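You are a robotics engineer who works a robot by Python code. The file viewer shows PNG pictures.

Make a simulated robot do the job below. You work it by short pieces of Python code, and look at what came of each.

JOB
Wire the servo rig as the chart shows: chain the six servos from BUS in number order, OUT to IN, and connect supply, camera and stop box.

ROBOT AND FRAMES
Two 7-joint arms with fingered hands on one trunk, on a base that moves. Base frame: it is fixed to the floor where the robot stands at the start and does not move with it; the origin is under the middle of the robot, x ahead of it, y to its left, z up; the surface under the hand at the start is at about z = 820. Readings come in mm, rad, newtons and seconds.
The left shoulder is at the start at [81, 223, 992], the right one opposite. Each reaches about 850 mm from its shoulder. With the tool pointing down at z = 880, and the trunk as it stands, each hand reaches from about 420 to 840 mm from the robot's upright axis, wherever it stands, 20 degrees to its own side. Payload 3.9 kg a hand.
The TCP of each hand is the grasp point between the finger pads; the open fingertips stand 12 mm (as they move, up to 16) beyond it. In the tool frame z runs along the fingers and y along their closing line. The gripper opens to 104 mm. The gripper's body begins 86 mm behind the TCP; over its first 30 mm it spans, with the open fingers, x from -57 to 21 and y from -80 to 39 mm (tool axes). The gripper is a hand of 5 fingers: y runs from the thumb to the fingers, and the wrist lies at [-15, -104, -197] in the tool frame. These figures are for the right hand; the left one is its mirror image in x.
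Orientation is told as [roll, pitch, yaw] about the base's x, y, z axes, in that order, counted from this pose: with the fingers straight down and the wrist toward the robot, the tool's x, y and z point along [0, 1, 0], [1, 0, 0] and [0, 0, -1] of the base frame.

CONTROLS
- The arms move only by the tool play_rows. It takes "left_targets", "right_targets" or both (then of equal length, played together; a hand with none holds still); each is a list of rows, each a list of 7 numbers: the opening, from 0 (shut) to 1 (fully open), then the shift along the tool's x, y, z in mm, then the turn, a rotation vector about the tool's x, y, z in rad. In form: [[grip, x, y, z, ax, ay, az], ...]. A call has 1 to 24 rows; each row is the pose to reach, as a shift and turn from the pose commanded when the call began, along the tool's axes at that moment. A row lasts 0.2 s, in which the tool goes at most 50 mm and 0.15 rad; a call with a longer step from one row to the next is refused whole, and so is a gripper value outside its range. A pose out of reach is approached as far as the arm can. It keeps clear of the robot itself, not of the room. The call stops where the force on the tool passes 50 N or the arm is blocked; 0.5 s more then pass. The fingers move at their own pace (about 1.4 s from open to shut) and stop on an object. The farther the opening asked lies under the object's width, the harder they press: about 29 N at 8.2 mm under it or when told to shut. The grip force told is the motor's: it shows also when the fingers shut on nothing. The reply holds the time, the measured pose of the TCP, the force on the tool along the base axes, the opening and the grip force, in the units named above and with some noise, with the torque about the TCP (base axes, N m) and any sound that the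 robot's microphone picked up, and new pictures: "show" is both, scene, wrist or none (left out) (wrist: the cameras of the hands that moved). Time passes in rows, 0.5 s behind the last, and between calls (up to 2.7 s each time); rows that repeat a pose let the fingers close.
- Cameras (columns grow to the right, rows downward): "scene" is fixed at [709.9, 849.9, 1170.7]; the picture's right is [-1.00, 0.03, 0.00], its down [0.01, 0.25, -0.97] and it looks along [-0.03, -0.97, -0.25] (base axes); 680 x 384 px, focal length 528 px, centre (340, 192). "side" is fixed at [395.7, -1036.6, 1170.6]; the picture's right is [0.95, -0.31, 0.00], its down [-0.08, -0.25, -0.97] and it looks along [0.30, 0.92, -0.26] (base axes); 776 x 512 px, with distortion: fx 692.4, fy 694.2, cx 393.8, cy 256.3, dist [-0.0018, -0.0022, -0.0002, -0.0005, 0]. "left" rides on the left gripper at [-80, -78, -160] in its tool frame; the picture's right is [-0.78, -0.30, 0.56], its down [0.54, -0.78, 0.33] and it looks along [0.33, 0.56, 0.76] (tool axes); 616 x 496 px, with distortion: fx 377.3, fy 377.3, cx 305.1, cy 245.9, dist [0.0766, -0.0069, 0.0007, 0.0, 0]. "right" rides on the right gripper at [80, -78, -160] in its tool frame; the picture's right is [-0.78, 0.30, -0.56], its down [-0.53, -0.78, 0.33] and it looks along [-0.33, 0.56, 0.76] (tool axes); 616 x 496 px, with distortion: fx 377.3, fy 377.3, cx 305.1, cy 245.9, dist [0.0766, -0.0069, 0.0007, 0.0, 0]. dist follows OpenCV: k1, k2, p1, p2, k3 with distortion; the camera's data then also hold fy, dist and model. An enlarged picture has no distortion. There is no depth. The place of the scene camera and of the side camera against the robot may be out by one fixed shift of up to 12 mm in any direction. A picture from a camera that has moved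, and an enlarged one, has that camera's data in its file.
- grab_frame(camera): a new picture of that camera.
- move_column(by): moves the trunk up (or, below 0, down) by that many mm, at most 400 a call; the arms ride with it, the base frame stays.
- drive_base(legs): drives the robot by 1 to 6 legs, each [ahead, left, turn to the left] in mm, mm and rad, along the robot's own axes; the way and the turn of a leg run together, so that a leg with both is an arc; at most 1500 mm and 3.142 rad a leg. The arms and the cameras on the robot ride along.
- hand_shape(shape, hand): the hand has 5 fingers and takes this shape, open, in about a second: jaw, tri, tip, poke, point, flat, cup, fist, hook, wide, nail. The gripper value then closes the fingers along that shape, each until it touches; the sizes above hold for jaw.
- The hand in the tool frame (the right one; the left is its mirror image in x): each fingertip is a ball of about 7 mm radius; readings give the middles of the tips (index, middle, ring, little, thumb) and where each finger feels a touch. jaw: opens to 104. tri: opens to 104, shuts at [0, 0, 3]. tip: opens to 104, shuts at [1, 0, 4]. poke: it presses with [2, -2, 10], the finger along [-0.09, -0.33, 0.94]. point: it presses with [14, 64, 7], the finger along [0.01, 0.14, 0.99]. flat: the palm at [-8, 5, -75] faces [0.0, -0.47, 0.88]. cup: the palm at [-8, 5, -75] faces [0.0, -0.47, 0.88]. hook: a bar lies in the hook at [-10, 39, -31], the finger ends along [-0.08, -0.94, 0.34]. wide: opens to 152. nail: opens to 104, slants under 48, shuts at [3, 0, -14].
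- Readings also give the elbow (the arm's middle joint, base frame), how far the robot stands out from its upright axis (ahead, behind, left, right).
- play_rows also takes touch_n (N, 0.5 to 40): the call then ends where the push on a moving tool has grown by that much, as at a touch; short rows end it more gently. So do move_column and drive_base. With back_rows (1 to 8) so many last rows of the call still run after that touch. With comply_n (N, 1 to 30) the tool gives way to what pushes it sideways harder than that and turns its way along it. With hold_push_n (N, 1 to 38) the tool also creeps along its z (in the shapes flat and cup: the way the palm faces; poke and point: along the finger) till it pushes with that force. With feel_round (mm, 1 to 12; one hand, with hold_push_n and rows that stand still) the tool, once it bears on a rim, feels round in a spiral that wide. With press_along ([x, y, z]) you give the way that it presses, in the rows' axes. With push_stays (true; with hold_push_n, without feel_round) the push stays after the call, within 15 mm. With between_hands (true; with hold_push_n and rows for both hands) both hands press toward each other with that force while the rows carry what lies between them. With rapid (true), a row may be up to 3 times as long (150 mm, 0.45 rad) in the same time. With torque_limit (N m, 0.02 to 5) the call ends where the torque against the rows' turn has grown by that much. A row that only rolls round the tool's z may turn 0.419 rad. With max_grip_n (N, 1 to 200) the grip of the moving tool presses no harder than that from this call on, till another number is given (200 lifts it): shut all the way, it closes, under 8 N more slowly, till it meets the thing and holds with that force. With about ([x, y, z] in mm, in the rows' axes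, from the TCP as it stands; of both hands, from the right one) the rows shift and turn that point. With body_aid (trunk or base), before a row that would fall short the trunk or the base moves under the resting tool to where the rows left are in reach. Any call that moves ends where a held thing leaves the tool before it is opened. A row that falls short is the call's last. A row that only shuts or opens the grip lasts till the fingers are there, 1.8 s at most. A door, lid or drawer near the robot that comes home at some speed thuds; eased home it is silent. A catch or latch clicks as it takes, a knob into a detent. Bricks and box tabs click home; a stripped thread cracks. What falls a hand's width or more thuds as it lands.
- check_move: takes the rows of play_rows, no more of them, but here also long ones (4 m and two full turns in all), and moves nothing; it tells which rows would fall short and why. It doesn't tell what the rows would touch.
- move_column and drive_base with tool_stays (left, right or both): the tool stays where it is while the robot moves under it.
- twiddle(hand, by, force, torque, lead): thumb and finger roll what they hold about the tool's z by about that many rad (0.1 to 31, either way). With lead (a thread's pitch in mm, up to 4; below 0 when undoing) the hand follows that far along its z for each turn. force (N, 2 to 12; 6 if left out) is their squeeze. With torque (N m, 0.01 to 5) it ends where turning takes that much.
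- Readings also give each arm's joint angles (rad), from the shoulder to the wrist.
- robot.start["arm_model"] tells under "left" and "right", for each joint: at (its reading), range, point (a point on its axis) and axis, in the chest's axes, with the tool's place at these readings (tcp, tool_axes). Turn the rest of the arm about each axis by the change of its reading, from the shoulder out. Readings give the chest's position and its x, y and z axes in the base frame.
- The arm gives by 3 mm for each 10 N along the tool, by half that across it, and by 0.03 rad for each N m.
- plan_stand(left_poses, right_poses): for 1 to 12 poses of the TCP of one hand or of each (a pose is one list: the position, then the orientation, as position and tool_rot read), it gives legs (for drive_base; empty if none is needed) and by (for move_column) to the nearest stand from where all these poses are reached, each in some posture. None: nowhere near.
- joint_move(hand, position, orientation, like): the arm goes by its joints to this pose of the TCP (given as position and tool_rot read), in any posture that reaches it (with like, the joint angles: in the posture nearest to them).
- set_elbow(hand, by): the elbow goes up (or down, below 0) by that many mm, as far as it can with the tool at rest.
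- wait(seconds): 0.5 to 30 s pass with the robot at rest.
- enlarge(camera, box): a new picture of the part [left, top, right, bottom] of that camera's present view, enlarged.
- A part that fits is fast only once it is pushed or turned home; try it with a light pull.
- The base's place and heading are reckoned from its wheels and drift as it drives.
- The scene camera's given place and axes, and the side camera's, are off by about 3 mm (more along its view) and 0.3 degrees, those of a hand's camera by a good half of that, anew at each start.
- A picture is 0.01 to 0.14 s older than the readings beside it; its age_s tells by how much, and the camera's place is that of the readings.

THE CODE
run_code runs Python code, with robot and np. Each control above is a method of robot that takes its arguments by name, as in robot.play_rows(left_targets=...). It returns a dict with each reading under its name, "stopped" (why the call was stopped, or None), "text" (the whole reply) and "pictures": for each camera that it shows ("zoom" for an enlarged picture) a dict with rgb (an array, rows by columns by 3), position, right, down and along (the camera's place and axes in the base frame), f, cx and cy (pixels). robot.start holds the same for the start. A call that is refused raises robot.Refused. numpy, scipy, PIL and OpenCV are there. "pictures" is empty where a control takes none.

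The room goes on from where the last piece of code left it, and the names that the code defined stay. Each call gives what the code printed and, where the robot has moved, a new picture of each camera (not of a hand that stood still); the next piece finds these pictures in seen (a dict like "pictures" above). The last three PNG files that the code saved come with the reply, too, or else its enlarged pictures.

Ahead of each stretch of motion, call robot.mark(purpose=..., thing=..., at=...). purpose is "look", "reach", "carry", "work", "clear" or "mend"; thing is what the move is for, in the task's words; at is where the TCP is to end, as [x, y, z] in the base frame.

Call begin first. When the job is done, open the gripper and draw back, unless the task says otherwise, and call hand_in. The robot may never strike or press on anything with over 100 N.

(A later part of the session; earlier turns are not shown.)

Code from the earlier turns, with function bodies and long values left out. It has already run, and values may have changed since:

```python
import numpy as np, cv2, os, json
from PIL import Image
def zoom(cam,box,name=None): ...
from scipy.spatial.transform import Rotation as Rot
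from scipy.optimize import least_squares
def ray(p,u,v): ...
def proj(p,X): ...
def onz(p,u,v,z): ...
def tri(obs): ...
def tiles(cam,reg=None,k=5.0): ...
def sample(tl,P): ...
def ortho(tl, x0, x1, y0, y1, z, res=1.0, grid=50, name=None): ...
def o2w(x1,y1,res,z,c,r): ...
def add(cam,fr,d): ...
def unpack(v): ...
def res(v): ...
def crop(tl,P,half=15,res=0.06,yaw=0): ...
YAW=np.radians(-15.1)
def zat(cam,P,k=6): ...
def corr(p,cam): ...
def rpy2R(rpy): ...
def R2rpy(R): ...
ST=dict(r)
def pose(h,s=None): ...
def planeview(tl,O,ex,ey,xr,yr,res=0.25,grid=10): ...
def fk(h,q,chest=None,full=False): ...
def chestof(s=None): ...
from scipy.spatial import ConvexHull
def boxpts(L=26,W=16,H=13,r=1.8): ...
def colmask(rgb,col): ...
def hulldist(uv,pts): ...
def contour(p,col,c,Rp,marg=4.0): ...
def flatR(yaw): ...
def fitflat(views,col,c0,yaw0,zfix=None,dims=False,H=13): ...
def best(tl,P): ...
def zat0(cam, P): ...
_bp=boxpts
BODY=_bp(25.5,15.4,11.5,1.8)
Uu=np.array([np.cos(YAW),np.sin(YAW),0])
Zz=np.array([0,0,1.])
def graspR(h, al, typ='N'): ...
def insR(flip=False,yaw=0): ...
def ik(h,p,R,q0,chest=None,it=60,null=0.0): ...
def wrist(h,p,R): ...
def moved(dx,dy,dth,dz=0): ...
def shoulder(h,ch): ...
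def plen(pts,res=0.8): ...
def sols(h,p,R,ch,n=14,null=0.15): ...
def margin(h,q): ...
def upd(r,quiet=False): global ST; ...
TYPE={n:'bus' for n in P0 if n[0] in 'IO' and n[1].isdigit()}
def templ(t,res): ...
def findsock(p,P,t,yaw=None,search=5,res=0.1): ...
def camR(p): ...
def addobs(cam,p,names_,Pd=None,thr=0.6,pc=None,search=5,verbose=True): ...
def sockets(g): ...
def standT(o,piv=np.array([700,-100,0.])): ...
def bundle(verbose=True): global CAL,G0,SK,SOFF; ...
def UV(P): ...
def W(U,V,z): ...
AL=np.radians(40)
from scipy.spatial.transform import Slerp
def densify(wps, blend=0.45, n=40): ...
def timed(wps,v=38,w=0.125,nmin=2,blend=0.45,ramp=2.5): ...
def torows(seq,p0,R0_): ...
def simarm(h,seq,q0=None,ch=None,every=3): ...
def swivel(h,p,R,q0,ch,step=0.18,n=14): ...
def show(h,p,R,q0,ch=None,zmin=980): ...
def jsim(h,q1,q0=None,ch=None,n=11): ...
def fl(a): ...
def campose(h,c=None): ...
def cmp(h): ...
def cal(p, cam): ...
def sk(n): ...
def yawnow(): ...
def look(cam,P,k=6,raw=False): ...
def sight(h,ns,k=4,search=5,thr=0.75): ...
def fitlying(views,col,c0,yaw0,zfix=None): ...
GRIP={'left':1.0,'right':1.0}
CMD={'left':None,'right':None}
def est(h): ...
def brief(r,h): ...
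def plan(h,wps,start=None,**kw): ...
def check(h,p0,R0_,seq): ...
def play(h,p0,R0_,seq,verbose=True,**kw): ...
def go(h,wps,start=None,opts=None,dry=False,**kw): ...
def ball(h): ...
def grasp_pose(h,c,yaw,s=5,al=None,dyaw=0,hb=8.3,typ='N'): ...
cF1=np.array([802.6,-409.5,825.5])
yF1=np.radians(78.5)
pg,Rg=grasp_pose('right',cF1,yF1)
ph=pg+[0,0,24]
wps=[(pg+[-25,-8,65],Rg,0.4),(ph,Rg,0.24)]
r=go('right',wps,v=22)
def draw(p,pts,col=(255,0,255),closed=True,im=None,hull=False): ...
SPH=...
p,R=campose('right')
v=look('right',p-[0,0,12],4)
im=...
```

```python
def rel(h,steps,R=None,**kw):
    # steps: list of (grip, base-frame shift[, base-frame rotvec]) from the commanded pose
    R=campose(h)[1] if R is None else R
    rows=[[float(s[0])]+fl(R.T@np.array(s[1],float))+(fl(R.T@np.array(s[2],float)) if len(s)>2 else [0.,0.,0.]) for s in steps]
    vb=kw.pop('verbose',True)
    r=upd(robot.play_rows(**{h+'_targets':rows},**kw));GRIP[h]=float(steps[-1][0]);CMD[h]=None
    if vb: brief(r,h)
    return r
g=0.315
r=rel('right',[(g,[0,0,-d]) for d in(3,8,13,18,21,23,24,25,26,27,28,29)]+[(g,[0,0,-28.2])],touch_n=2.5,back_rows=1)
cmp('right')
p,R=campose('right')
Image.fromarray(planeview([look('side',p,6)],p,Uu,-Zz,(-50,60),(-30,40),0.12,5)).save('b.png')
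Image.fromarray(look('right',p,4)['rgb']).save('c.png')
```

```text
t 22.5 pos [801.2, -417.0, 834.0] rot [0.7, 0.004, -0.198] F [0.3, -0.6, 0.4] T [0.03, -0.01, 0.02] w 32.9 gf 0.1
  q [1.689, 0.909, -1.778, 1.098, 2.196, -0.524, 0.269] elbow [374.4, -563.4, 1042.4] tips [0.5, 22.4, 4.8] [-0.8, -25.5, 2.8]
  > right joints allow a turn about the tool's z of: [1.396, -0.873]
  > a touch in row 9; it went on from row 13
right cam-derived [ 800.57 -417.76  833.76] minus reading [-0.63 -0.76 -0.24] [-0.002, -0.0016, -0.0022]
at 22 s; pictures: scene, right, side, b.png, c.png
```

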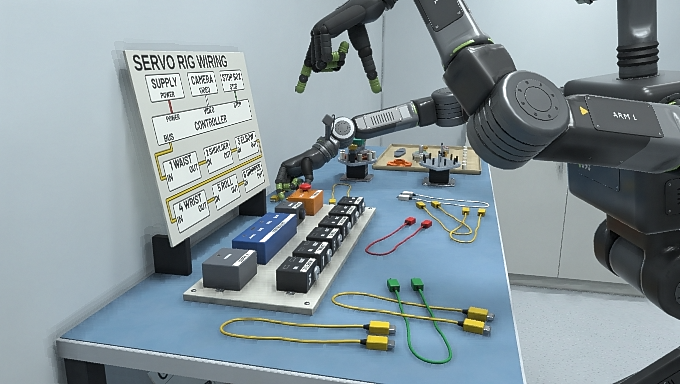

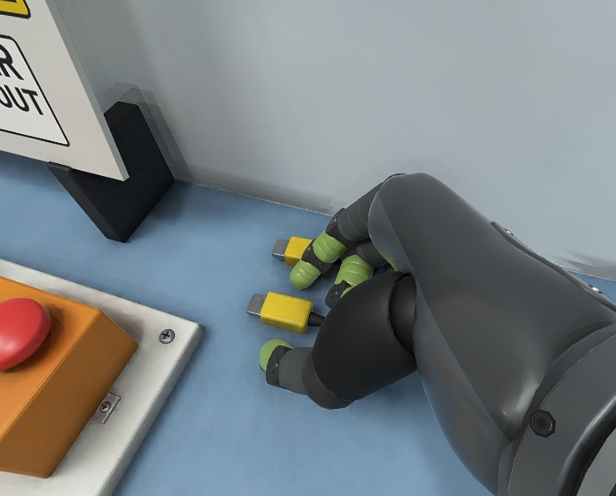

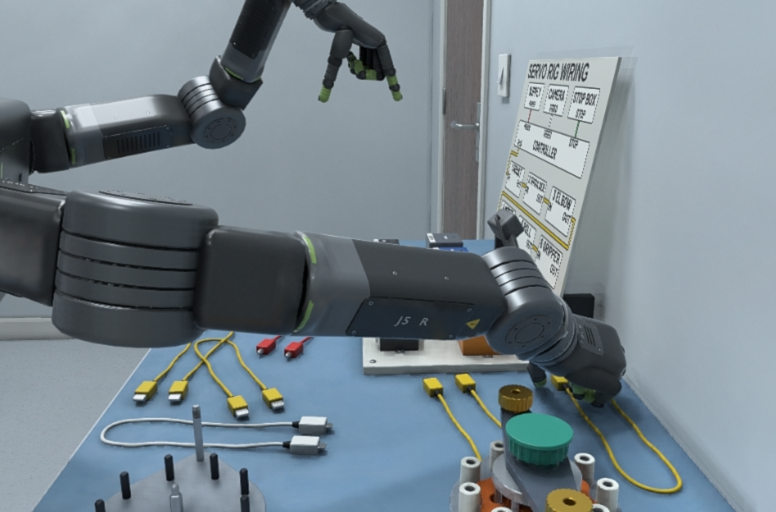

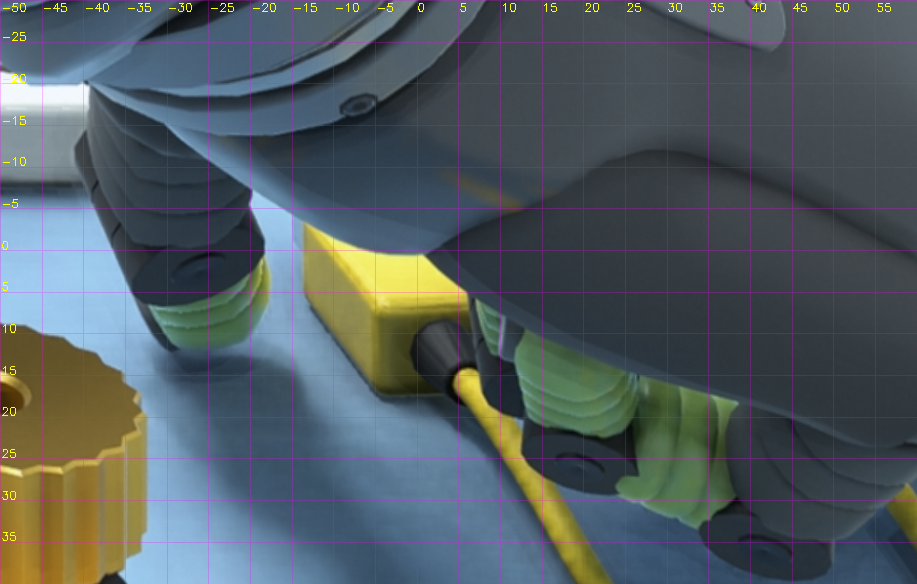

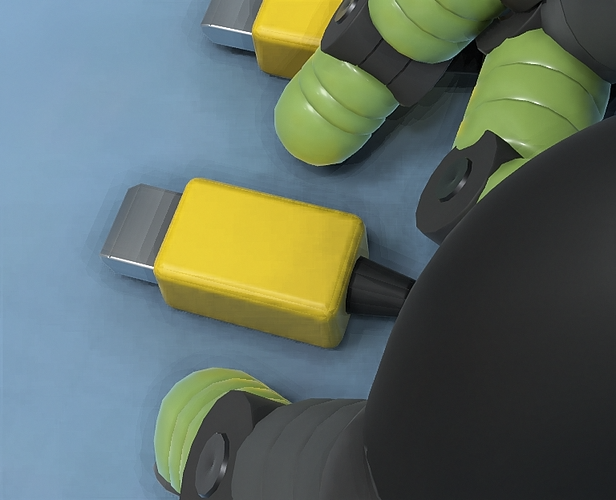

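```python
g=0.26
r=rel('right',[(g,[0,0,-d]) for d in(0.3,1,1.7,2.4,3.1,3.8)],touch_n=2.5)
cmp('right')
p,R=campose('right')
Image.fromarray(planeview([look('side',p,6)],p,Uu,-Zz,(-50,60),(-30,40),0.12,5)).save('b.png')
Image.fromarray(look('right',p,4)['rgb']).save('c.png')
```

```text
STOPPED: stopped in row 6 (right hand): the force on the tool changed by as much as was asked; the commanded pose now lies on the row's line, as far along as the tool got
t 24.4 pos [800.3, -416.7, 832.4] rot [0.7, 0.006, -0.198] F [0.7, -0.6, 1.7] T [0.03, 0.03, -0.01] w 26.9 gf 0.1
  q [1.684, 0.908, -1.773, 1.093, 2.196, -0.525, 0.265] elbow [374.9, -560.7, 1040.4] tips [0.5, 21.4, 4.3] [-0.2, -21.0, 2.7]
  > right_touch: [-, -, -, -, [-4.7, -22.8, 11.4]]
  > right joints allow a turn about the tool's z of: [1.396, -0.873]
  > stopped in row 6 (right hand): the force on the tool changed by as much as was asked; the commanded pose now lies on the row's line, as far along as the tool got
right cam-derived [ 801.71 -417.52  834.58] minus reading [ 1.41 -0.82  2.18] [-0.0011, -0.001, -0.0018]
at 24 s; pictures: scene, right, side, b.png, c.png
```

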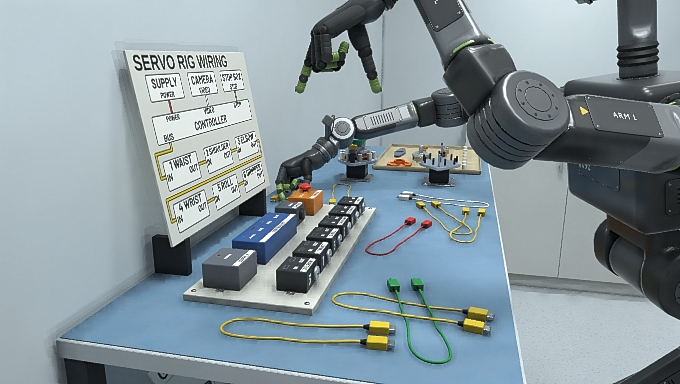

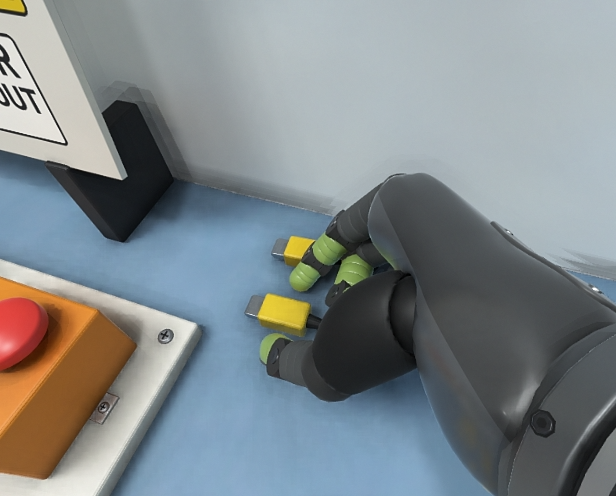

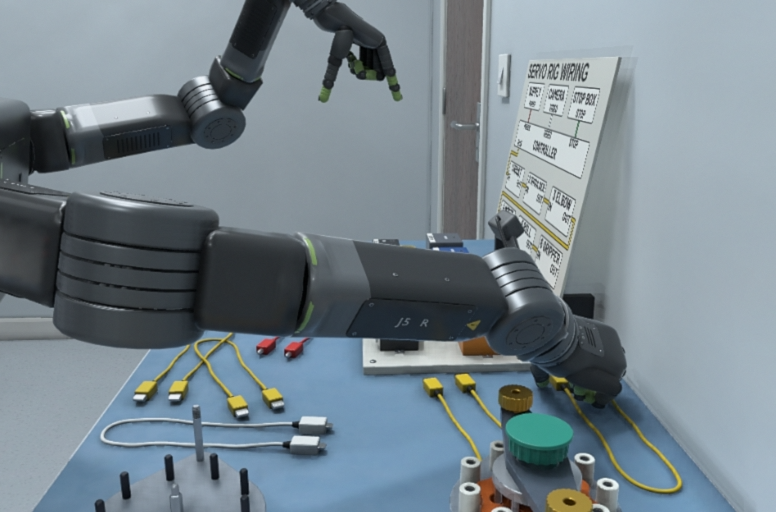

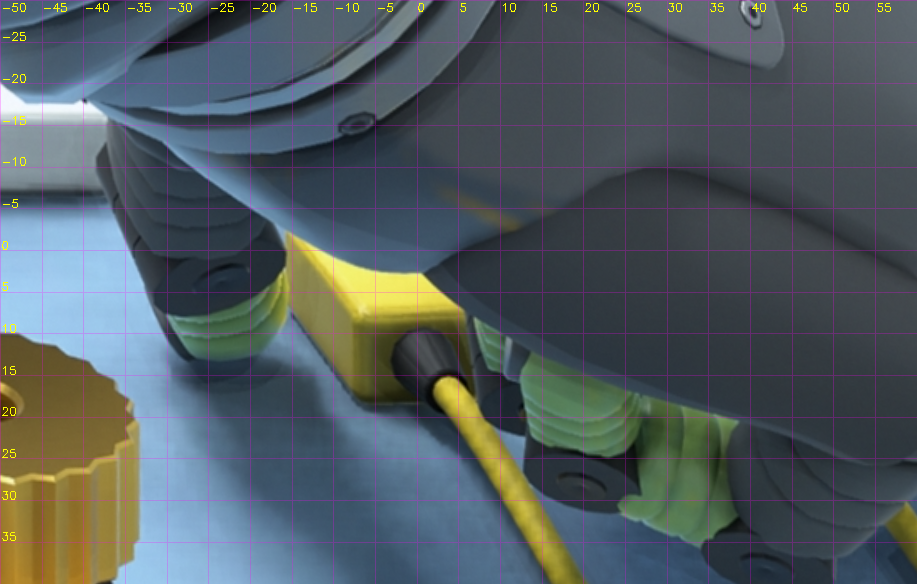

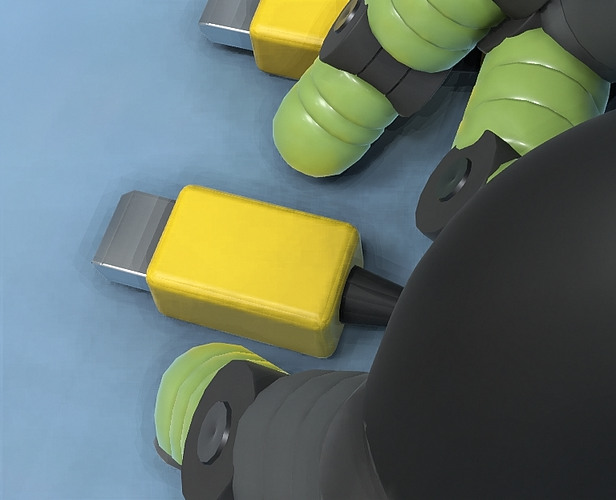

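```python
r=rel('right',[(0,[0,0,0]),(0,[0,0,0]),(0,[0,0,0])])
Image.fromarray(look('right',campose('right')[0],4)['rgb']).save('c.png')
```

```text
t 25.9 pos [800.5, -416.5, 833.0] rot [0.7, 0.004, -0.198] F [0.2, 0.3, 0.7] T [0.01, 0.02, -0.02] w 13.3 gf 12.6
  q [1.684, 0.911, -1.775, 1.1, 2.194, -0.522, 0.267] elbow [375.4, -565.4, 1044.1] tips [1.2, 13.0, 4.3] [1.4, -12.9, 3.4]
  > right_mean force: [0.04, -0.13, 1.09]
  > right_touch: [[0.5, 8.6, 5.0], -, -, -, [0.8, -7.1, 2.7]]
  > right joints allow a turn about the tool's z of: [1.396, -0.873]
at 26 s; pictures: scene, right, side, c.png
```

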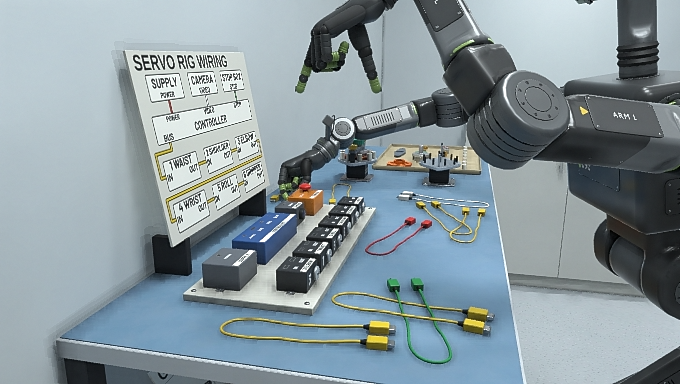

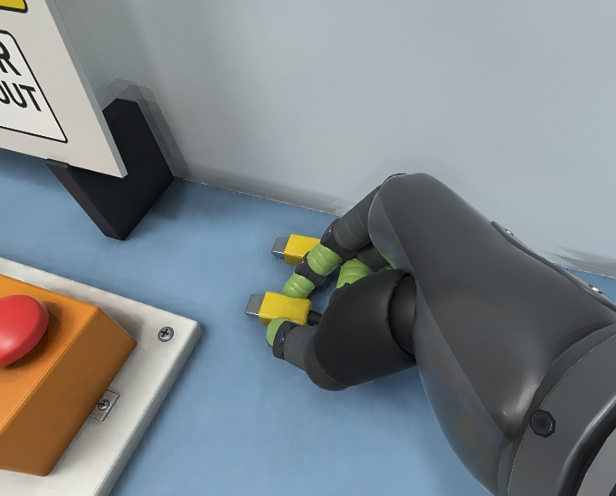

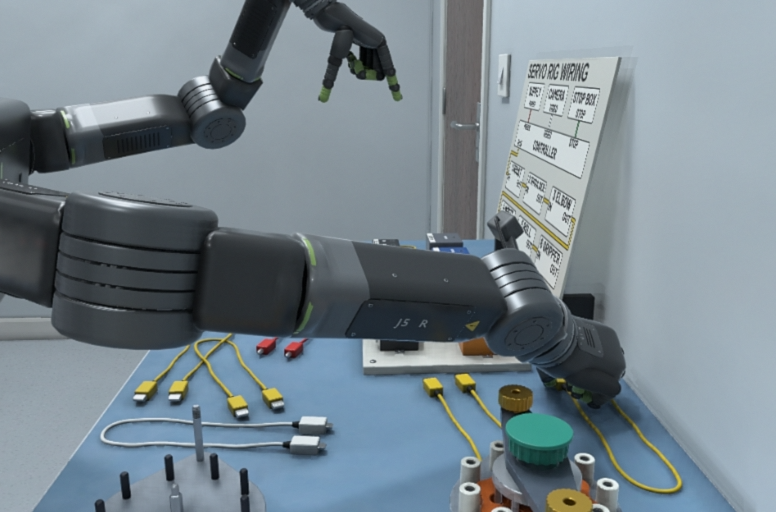

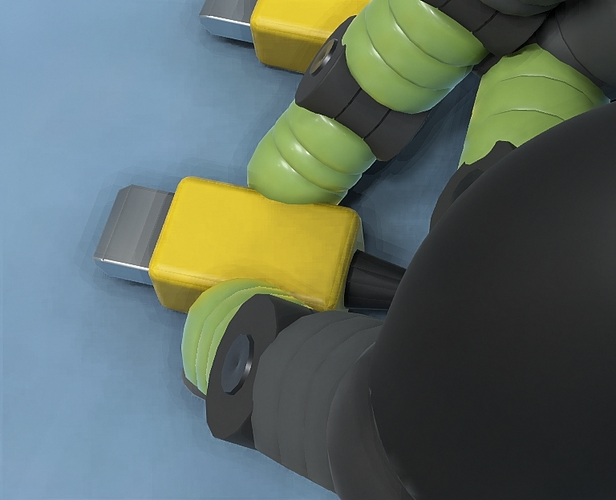

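```python
TIPL={'yellow':9.0,'white':7.0,'red':9.5,'green':14.0}
def tippts(col):
    L=TIPL[col]
    if col in('yellow','white'):
        w,t,cw,ct,cl=(6.0,2.25,0.6,1.0,2.2) if col=='yellow' else (4.1,1.3,0.4,0.6,1.5)
        return np.array([[x,sy*a,sz*b] for x,a,b in((13,w,t),(13+L-cl,w,t),(13+L,w-cw,t-ct)) for sy in(-1,1) for sz in(-1,1)])
    r=2.75 if col=='red' else 1.75
    return np.array([[x,a*np.cos(f),a*np.sin(f)] for x,a in((13,r),(13+L-2,r),(13+L,r*0.5)) for f in np.linspace(0,2*np.pi,17)[:-1]])
def inhand_nom(h,s=4,dn=2.3,al=None,typ='N'):
    Rtp=graspR(h,AL if al is None else al,typ).T      # plug axes in the tool frame
    return np.array([0.7 if h=='right' else -0.7,0.4,5.0])+Rtp@np.array([s,0,-dn]),Rtp
def insRn(flip=False,yaw=0):
    return Rot.from_euler('z',yawnow()-YAW).as_matrix()@insR(flip,yaw)
def over(h,n,IH,col,gap,yaw=0):
    Rp=insRn(yaw=yaw);c=sk(n)+Zz*(gap+13+TIPL[col]);R=Rp@IH[1].T;return c-R@IH[0],R
def mid(Ra,Rb,t): return Slerp([0,1],Rot.from_matrix([Ra,Rb]))(t).as_matrix()
IH=inhand_nom('right')
pi_,Ri=over('right','O4',IH,'yellow',9)
p0,Rn=est('right')
wps=[(p0+[0,0,45],Rn,0),(W(800,-170,945),mid(Rn,Ri,0.45),0),(pi_+[0,0,40],Ri,0),(pi_,Ri,0)]
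go('right',wps,dry=True)
```

```text
21 rows; every row is in reach
right fingertips at the last pose, as now bent (base frame): [[669.0, -263.0, 899.0], [628.0, -269.0, 942.0], [631.0, -274.0, 961.0], [634.0, -276.0, 972.0], [661.0, -288.0, 900.0]]
0 [ 800. -416.  843.] [ 1.7   0.91 -1.78  1.09  2.19 -0.54  0.28] m 0.67 el [ 376. -563. 1046.] err 0.0 0.0
3 [ 781. -405.  895.] [ 1.87  0.97 -1.85  1.27  2.02 -0.55  0.29] m 0.72 el [ 358. -577. 1079.] err 0.0 0.0
6 [ 753. -388.  921.] [ 1.99  1.03 -1.9   1.48  1.81 -0.54  0.22] m 0.67 el [ 338. -589. 1098.] err 0.0 0.0
9 [ 728. -366.  938.] [ 2.09  1.07 -1.94  1.67  1.59 -0.54  0.14] m 0.63 el [ 324. -596. 1110.] err 0.0 0.0
12 [ 705. -338.  944.] [ 2.14  1.08 -1.97  1.84  1.35 -0.55  0.09] m 0.6 el [ 320. -597. 1118.] err 0.0 0.0
15 [ 684. -307.  944.] [ 2.16  1.06 -1.99  1.99  1.11 -0.57  0.03] m 0.52 el [ 323. -594. 1123.] err 0.0 0.0
18 [ 664. -276.  940.] [ 2.16  1.02 -2.01  2.12  0.88 -0.61 -0.05] m 0.39 el [ 332. -587. 1126.] err 0.0 0.0
20 [ 663. -274.  903.] [ 2.05  1.02 -2.    2.13  0.7  -0.6   0.03] m 0.38 el [ 339. -587. 1107.] err 0.0 0.0
at 26 s; pictures: scene, side
```

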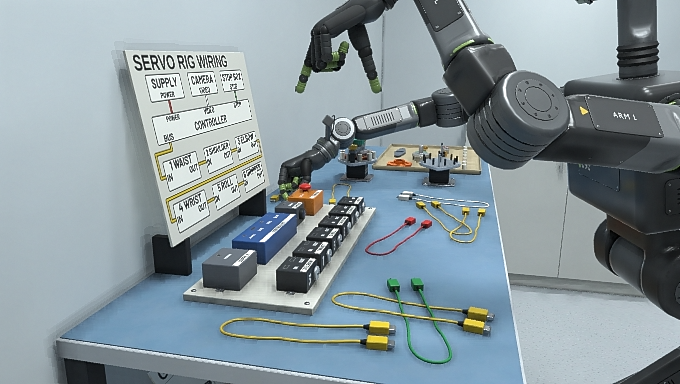

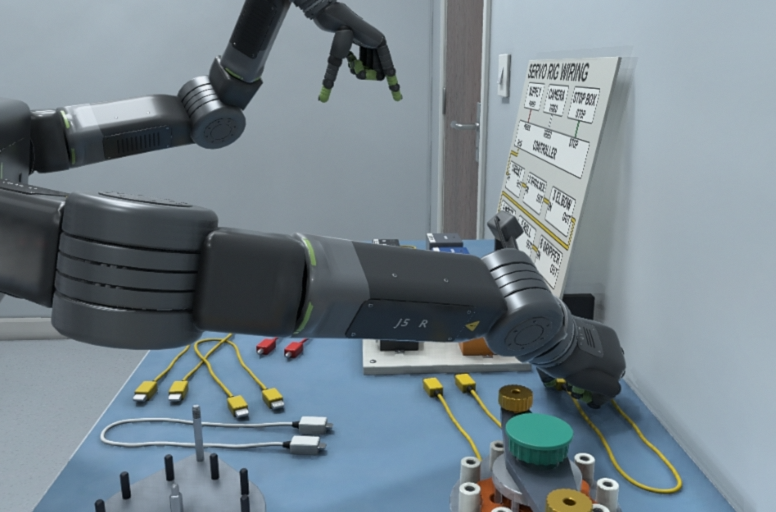

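```python
robot.mark(purpose='carry',thing='bus plug to 4 WRIST OUT',at=fl(pi_-[0,0,18]))
r=go('right',wps,v=32,w=0.115)
cmp('right');print('target',pi_)
tgt=sk('O4')+[0,0,18]
vs=[look('right',tgt,3.5),look('scene',tgt),look('side',tgt)]
for v,n in zip(vs,'abc'): Image.fromarray(v['rgb']).save(n+'.png')
```

```text
t 30.9 pos [662.3, -274.6, 903.3] rot [-0.877, 0.002, 1.307] F [-0.6, -0.3, -0.1] T [-0.02, -0.02, -0.03] w 13.3 gf 13.3
  q [2.009, 1.028, -1.962, 2.138, 0.702, -0.621, 0.016] elbow [338.3, -584.9, 1103.1] tips [1.2, 13.0, 4.3] [2.5, -12.0, 2.2]
  > right_touch: [[0.7, 9.4, 3.9], -, -, -, [1.8, -7.1, 2.9]]
  > right joints allow a turn about the tool's z of: [3.316, -3.84]
right cam-derived [ 662.25 -273.98  904.01] minus reading [-0.05  0.62  0.71] [-0.0, -0.0004, -0.0026]
target [ 662.55 -274.21  903.4 ]
at 31 s; pictures: scene, right, side, a.png, b.png, c.png
```

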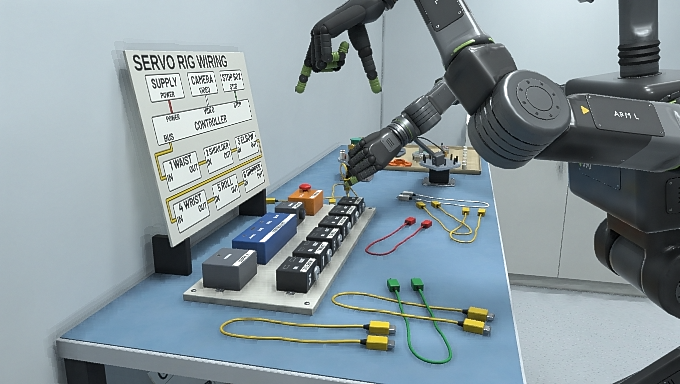

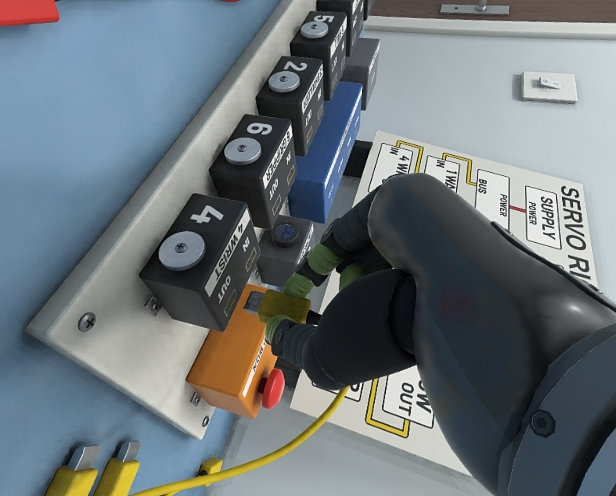

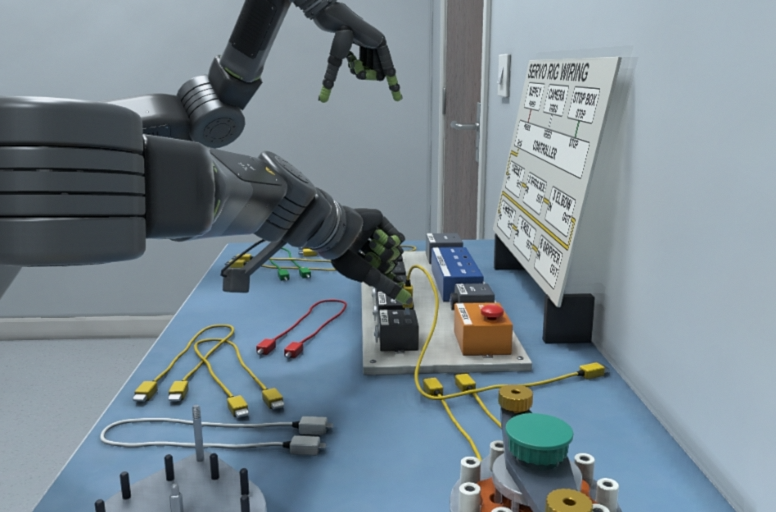

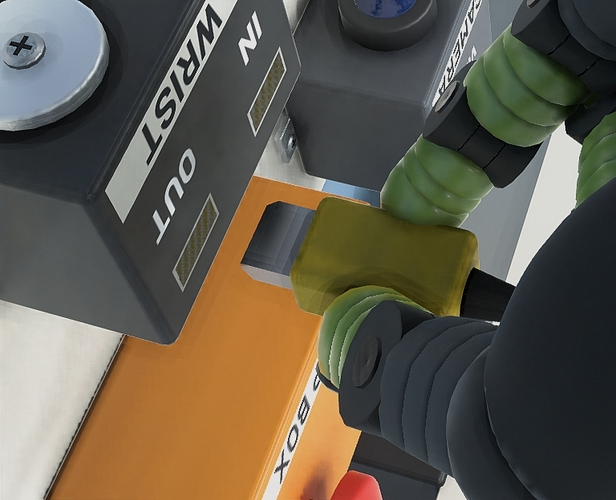

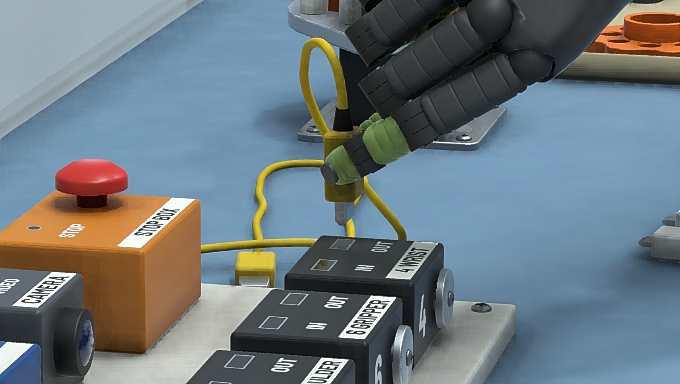

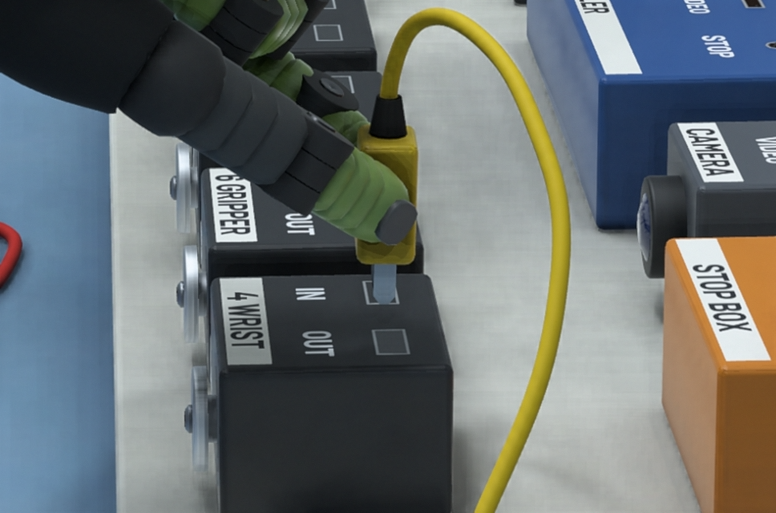

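```python
from scipy.ndimage import map_coordinates
BODYT=_bp(26,16,12,2.0)
BOOT=np.array([[x,a*np.cos(f),a*np.sin(f)] for x,a in((-13,3.8),(-21,2.5)) for f in np.linspace(0,2*np.pi,17)[:-1]])
def lab(p):
    if '_lab' not in p:
        f=cv2.GaussianBlur(p['rgb'].astype(np.float32),(0,0),0.8)+12;L=np.log(f)
        p['_lab']=np.stack([L.mean(-1),(L[...,0]-L[...,1])*1.5,(L[...,0]+L[...,1])/2-L[...,2]],-1)
        r,g,b=f[...,0],f[...,1],f[...,2]
        p['_fing']=cv2.dilate((((g-r)/g>0.10)&((g-b)/g>0.2)&(r>b*0.98)).astype(np.uint8),np.ones((5,5),np.uint8))
    return p['_lab']
def hullsamp(p,X,step):
    uv=proj(p,X);h=ConvexHull(uv);V=uv[h.vertices];E=np.roll(V,-1,0)-V;L=np.linalg.norm(E,axis=1);c=np.concatenate([[0],np.cumsum(L)])
    s=np.arange(0,c[-1],step);i=np.searchsorted(c,s,side='right')-1;t=(s-c[i])/L[i];P=V[i]+E[i]*t[:,None];N=np.stack([E[i,1],-E[i,0]],1)/L[i,None]
    return P,N,h.vertices[i],h.vertices[(i+1)%len(V)],t
def edgepts(p,col,c,Rp,rng_mm,parts=('body','tip')):
    Lb=lab(p);sc=p['f']/((c-p['position'])@p['along']);out=[];mods={'body':BODYT,'tip':tippts(col),'boot':BOOT}
    uvs={k:proj(p,c+m@Rp.T) for k,m in mods.items()};cm=cv2.GaussianBlur(colmask(p['rgb'],col),(0,0),0.8)
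    for k in parts:
        P,N,i0,i1,t=hullsamp(p,c+mods[k]@Rp.T,max(2,0.5*sc));ok=np.ones(len(P),bool)
        for o in mods:
            if o!=k: ok&=hulldist(uvs[o],P)>0.6*sc
        P,N,i0,i1,t=P[ok],N[ok],i0[ok],i1[ok],t[ok]
        if not len(P): continue
        d=np.arange(-rng_mm*sc-2,rng_mm*sc+2.01,0.5);S=P[:,None]+N[:,None]*d[None,:,None]-0.5;co=[S[...,1],S[...,0]]
        F=np.stack([map_coordinates(Lb[...,j],co,order=1,mode='nearest') for j in range(3)],-1);G=np.linalg.norm(F[:,4:]-F[:,:-4],axis=-1);dd=d[2:-2]
        if k=='body' and col!='white':
            M=map_coordinates(cm,co,order=1,mode='nearest');w=max(2,int(0.5*sc*2));Mi=np.pad(M,((0,0),(w,w)),'edge')
            G=G*((Mi[:,:-2*w]>0)&(Mi[:,2*w:]<Mi[:,:-2*w]-0.08))[:,2:-2]
        G=G*np.exp(-0.5*(dd/(rng_mm*sc*0.9+1))**2);j=G.argmax(1);g=G.max(1);Q=P+N*dd[j][:,None]
        fg=p['_fing'];H_,W_=fg.shape;Qi=np.clip((Q+N*1.0).astype(int),0,[W_-1,H_-1]);ok=(g>0.07)&(fg[Qi[:,1],Qi[:,0]]==0)&(Q[:,0]>2)&(Q[:,1]>2)&(Q[:,0]<W_-3)&(Q[:,1]<H_-3)
        X=mods[k][i0]*(1-t[:,None])+mods[k][i1]*t[:,None];out.append((X[ok],Q[ok],N[ok],np.full(ok.sum(),1.0 if k=='body' else 1.3)))
    return [np.concatenate(a) for a in zip(*out)]+[sc]
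def fitplug(views,col,c0,R0_,sp=3,sr=0.15,sched=((3,1.0),(2,0.5),(1.2,0.3),(0.7,0.15),(0.5,0.12)),parts=('body','tip')):
    x=np.zeros(6)
    for it,(rg,fs) in enumerate(sched):
        c,Rp=c0+x[:3],R0_@Rot.from_rotvec(x[3:]).as_matrix();E=[edgepts(p,col,c,Rp,rg,parts if it>0 or col=='white' else('body',)) for p in views]
        def f(y,prior=True):
            c,Rp=c0+y[:3],R0_@Rot.from_rotvec(y[3:]).as_matrix()
            r=[((proj(p,c+X@Rp.T).reshape(-1,2)-Q)*N).sum(1)/sc*w for p,(X,Q,N,w,sc) in zip(views,E) if len(X)]
            return np.concatenate(r+([y[:3]/sp*fs,y[3:]/sr*fs] if prior else []))
        s=least_squares(f,x,loss='cauchy',f_scale=fs,x_scale=[1,1,1,.05,.05,.05]);x=s.x
    e=np.abs(f(x,False));return c0+x[:3],R0_@Rot.from_rotvec(x[3:]).as_matrix(),(round(float(np.median(e)),2),[len(a[0]) for a in E]),E
def sockline(n,P=None):
    P=sk(n) if P is None else P;y=yawnow();u=np.array([np.cos(y),np.sin(y),0]);v=np.array([-np.sin(y),np.cos(y),0]);t=TYPE[n]
    if t in('bus','vid'):
        a,b={'bus':(13.3,5.7),'vid':(9.6,3.9)}[t];return np.array([P+u*b/2*i+v*a/2*j for i,j in((1,1),(1,-1),(-1,-1),(-1,1))])
    return np.array([P+{'pow':3.4,'stp':2.4}[t]*(u*np.cos(f)+v*np.sin(f)) for f in np.linspace(0,2*np.pi,17)[:-1]])
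def magn(p,P,half=27,size=480):
    sc=p['f']/((P-p['position'])@p['along']);k=size/(2*half*sc);u,v=proj(p,P);q={a:b for a,b in p.items() if a[0]!='_'}
    q['f']=p['f']*k;q['cx']=(p['cx']-u)*k+size/2;q['cy']=(p['cy']-v)*k+size/2
    M=np.array([[k,0,(0.5-u)*k+size/2-0.5],[0,k,(0.5-v)*k+size/2-0.5]]);im=cv2.warpAffine(p['rgb'],M,(size,size),flags=cv2.INTER_CUBIC)
    m=np.percentile(im,95);q['rgb']=(255*np.clip(im/max(m,60)*0.9,0,1)**0.8).astype(np.uint8);return q
def panel(views,col,c,Rp,n=None,name='a.png',ctr=None,half=27):
    ims=[]
    for p in views:
        q=magn(p,c+Rp[:,0]*8 if ctr is None else ctr,half);im=q['rgb'].copy()
        if c is not None:
            im=draw(q,c+BODYT@Rp.T,im=im,hull=True);im=draw(q,c+tippts(col)@Rp.T,(255,0,0),im=im,hull=True)
        if n: im=draw(q,sockline(n),(0,255,255),im=im)
        ims.append(cv2.addWeighted(im,0.6,q['rgb'],0.4,0))
    Image.fromarray(np.hstack(ims)).save(name)
def anchor(p,ns,search=3.5,thr=0.7):
    # shift the camera so that the given sockets fall where the map has them
    D=[];info={}
    for n in ns:
        u,v=proj(p,sk(n));h,w=p['rgb'].shape[:2]
        if not(25<u<w-25 and 25<v<h-25): continue
        X,sc,_=findsock(p,sk(n),TYPE[n],yaw=yawnow(),search=search+2);info[n]=round(sc,2)
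        if sc>thr:
            d=sk(n)-p['position'];d/=np.linalg.norm(d);e=sk(n)-X;D.append(e-d*(e@d))
    q={a:b for a,b in p.items()}
    if D: q['position']=p['position']+np.mean(D,0)
    return q,(np.round(np.mean(D,0),1).tolist() if D else None,info)
def report(c,Rp,n,col):
    y=yawnow();u=np.array([np.cos(y),np.sin(y),0]);v=np.array([-np.sin(y),np.cos(y),0]);B=np.stack([u,v,Zz],1)
    tip=c+Rp[:,0]*(13+TIPL[col]);e=B.T@(tip-sk(n));Rt=insRn()
    if Rp[:,2]@Rt[:,2]<0: Rt=insRn(True)
    rv=Rot.from_matrix(Rp@Rt.T).as_rotvec();print('tip - socket (u,v,z)',e,'tilt about (u,v,z) deg',np.degrees(B.T@rv));return tip,rv
p,R=est('right');c0,Rp0=p+R@IH[0],R@IH[1]
va=[]
for v in vs:
    q,i=anchor(v,['O4','I4']);print(i);va.append(q)
c,Rp,e,E=fitplug(va,'yellow',c0,Rp0);print(e,c-c0);report(c,Rp,'O4','yellow');panel(va,'yellow',c,Rp,'O4')
for sub in([0],[1,2],[0,1],[0,2]):
    c_,Rp_,e,E=fitplug([va[i] for i in sub],'yellow',c0,Rp0);print(sub,e,end=' ');report(c_,Rp_,'O4','yellow')
```

```text
([-0.4, 2.5, 0.4], {'O4': 0.95, 'I4': 0.96})
([-0.0, -0.0, 0.0], {'O4': 0.78, 'I4': 0.84})
([0.1, -0.0, -0.0], {'O4': 0.9, 'I4': 0.77})
(0.12, [103, 62, 104]) [-0.19  2.6   0.09]
tip - socket (u,v,z) [-1.4   2.65  9.37] tilt about (u,v,z) deg [ 0.94  0.86 -0.14]
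[0] (0.05, [102]) tip - socket (u,v,z) [0.86 3.6  8.6 ] tilt about (u,v,z) deg [ 0.79 -0.23 -1.53]
[1, 2] (0.11, [65, 104]) tip - socket (u,v,z) [-1.39  1.41  9.3 ] tilt about (u,v,z) deg [-0.72  0.97 -0.74]
[0, 1] (0.07, [100, 62]) tip - socket (u,v,z) [-1.7   2.49  9.51] tilt about (u,v,z) deg [ 0.39  1.22 -0.43]
[0, 2] (0.1, [103, 107]) tip - socket (u,v,z) [-1.01  2.84  9.17] tilt about (u,v,z) deg [ 0.9   0.49 -2.54]
at 31 s; pictures: a.png
```

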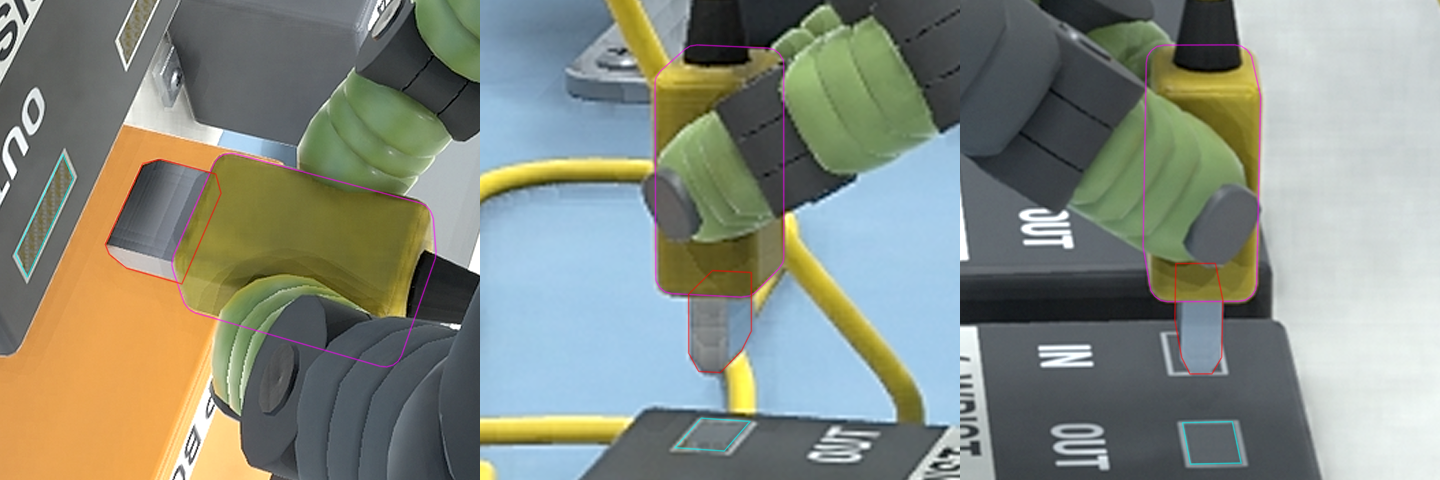

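```python
def uvz(a,b,c_):
    y=yawnow();return np.array([np.cos(y),np.sin(y),0])*a+np.array([-np.sin(y),np.cos(y),0])*b+Zz*c_
def alignrows(h,c,Rp,n,col,zs,g=0,fr=None,rot=1.0,off=(0,0)):
    # rows that bring the tip over the socket, then down to the given heights
    tip=c+Rp[:,0]*(13+TIPL[col]);Rt=insRn()
    if Rp[:,2]@Rt[:,2]<0: Rt=insRn(True)
    rv=Rot.from_matrix(Rt@Rp.T).as_rotvec()*rot
    if col in('red','green'):
        ax=np.cross(Rp[:,0],-Zz);rv=ax*rot
    p,R=est(h);arm=R@IHS[h][0]+R@IHS[h][1][:,0]*(13+TIPL[col]);steps=[]
    for i,z in enumerate(zs):
        f=1.0 if fr is None or i>=len(fr) else fr[i];d=sk(n)+uvz(off[0],off[1],0)-tip;d[:2]*=f;d[2]+=z
        steps.append((g,d-(Rot.from_rotvec(rv*f).apply(arm)-arm),rv*f))
    return steps
IHS={'right':IH,'left':inhand_nom('left')}
def measure(h,n,col,cams_=('scene','side'),others=(),guess=None,name='a.png',k=3.5,tgt=None,**kw):
    p,R=est(h);c0,Rp0=guess or (p+R@IHS[h][0],R@IHS[h][1]);tgt=(sk(n)+c0)/2 if tgt is None else tgt
    raw=look(h,tgt,k,raw=True);vh=cal(raw,h);ns=[n]+list(others)
    q,i=anchor(vh,ns);va=[q];shift=q['position']-vh['position']
    if guess is None:
        pc,Rc=campose(h,raw);c0,Rp0=pc+shift+Rc@IHS[h][0],Rc@IHS[h][1]
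    for cm in cams_: va.append(look(cm,tgt))
    c,Rp,e,E=fitplug(va,col,c0,Rp0,**kw);print('anchor',i,'fit',e,'moved',c-c0);report(c,Rp,n,col);panel(va,col,c,Rp,n,name)
    pc,Rc=campose(h,raw);ih=(Rc.T@(c-pc-shift),Rc.T@Rp);print('in hand',ih[0],np.degrees(Rot.from_matrix(ih[1]@graspR(h,AL)).as_rotvec()))
    return c,Rp,ih,va
sight('right',['O4','I4','O6','I6'],k=5)
r=rel('right',alignrows('right',c,Rp,'O4','yellow',[7,4,2],fr=[0.5,0.9]))
c,Rp,ih,va=measure('right','O4','yellow',others=['I4'])
```

```text
right {'O4': ([-0.5, -2.6], 0.95)}
right {'I4': ([-0.6, -2.9], 0.96)}
right {'O6': ([-0.7, -3.5], 0.96)}
right {'I6': ([-0.8, -3.9], 0.97)}
t 31.8 pos [662.3, -276.7, 895.1] rot [-0.887, 0.019, 1.315] F [-0.1, -0.5, 0.0] T [-0.03, 0.01, 0.0] w 13.2 gf 12.4
  q [1.993, 1.031, -1.967, 2.136, 0.674, -0.616, 0.005] elbow [337.8, -588.8, 1100.4] tips [1.2, 13.0, 4.3] [2.0, -11.4, 3.5]
  > right_touch: [[1.0, 8.4, 3.8], -, -, -, [1.9, -6.5, 2.8]]
  > right joints allow a turn about the tool's z of: [3.316, -3.84]
anchor ([-0.0, 2.4, 1.7], {'O4': 0.75, 'I4': 0.87}) fit (0.07, [103, 56, 103]) moved [ 0.04 -0.3  -0.61]
tip - socket (u,v,z) [-0.18 -0.46  2.18] tilt about (u,v,z) deg [-0.37  0.15  0.07]
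in hand [2.69 0.13 9.82] [-0.24  1.04  0.67]
at 32 s; pictures: scene, right, side, a.png
```

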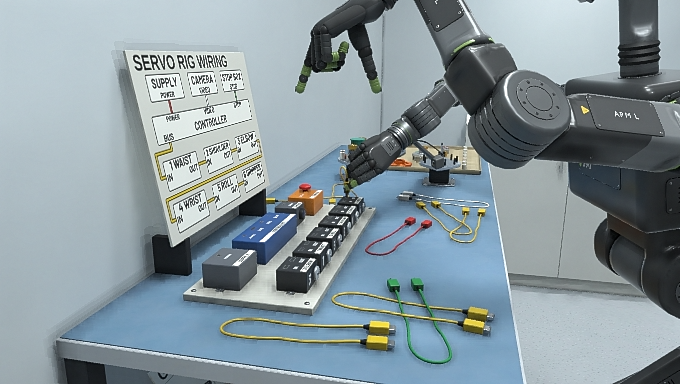

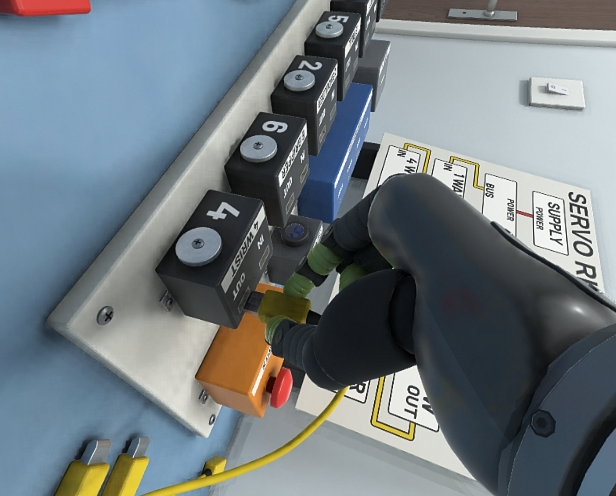

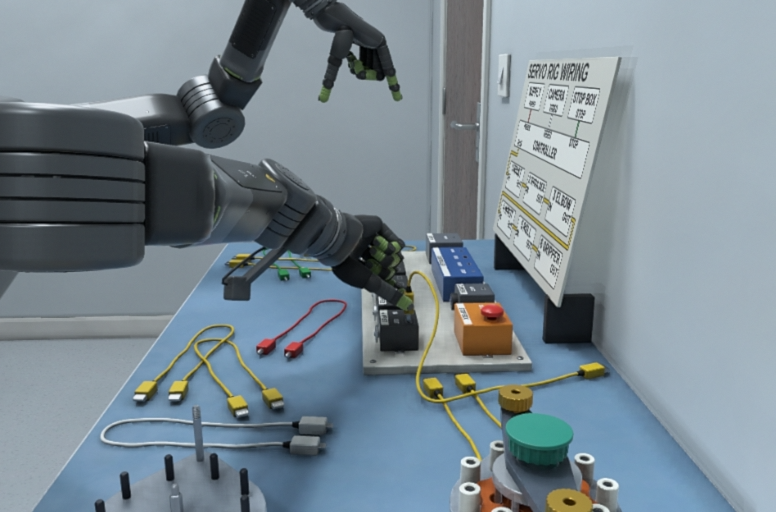

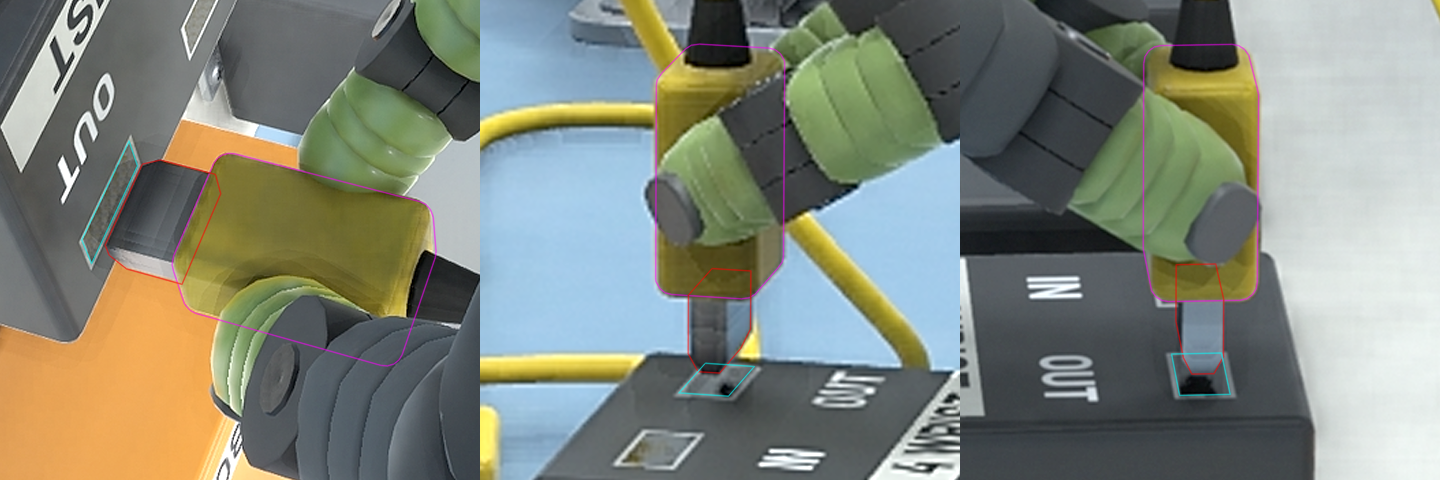

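```python
IHS['right']=ih
robot.mark(purpose='work',thing='push the bus plug into 4 WRIST OUT',at=fl(est('right')[0]-[0,0,11]))
r=rel('right',alignrows('right',c,Rp,'O4','yellow',[1,-0.3,-1.6,-2.9,-4.2,-5.5,-6.8,-8.0,-9.0,-10.0],rot=0),touch_n=5)
def measure2(h,n,col,**kw): return measure(h,n,col,**kw)
c,Rp,ih,va=measure('right','I4','yellow',parts=('body',),tgt=sk('O4')+[0,0,12]);report(c,Rp,'O4','yellow')
```

```text
STOPPED: stopped in row 8 (right hand): the force on the tool changed by as much as was asked; the commanded pose now lies on the row's line, as far along as the tool got
t 33.8 pos [664.2, -276.2, 889.7] rot [-0.887, 0.019, 1.315] F [1.2, 0.0, -0.9] T [0.01, 0.06, 0.0] w 11.0 gf 27.3
  q [1.969, 1.028, -1.96, 2.135, 0.649, -0.616, 0.019] elbow [335.9, -587.1, 1096.8] tips [1.2, 13.0, 4.3] [-0.8, -10.7, 2.0]
  > right_touch: [[1.2, 10.3, 4.3], -, -, -, [1.1, -6.3, 2.3]]
  > right joints allow a turn about the tool's z of: [3.316, -3.84]
  > stopped in row 8 (right hand): the force on the tool changed by as much as was asked; the commanded pose now lies on the row's line, as far along as the tool got
anchor ([-0.1, 1.5, 1.1], {'I4': 0.93}) fit (0.04, [49, 32, 65]) moved [2.02 0.78 0.19]
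tip - socket (u,v,z) [  0.07 -30.55  -3.34] tilt about (u,v,z) deg [-4.72  0.47  1.07]
in hand [ 1.41  1.4  11.04] [ 1.85  1.3  -3.34]
tip - socket (u,v,z) [ 0.07 -0.54 -3.34] tilt about (u,v,z) deg [-4.72  0.47  1.07]
at 34 s; pictures: scene, right, side, a.png
```

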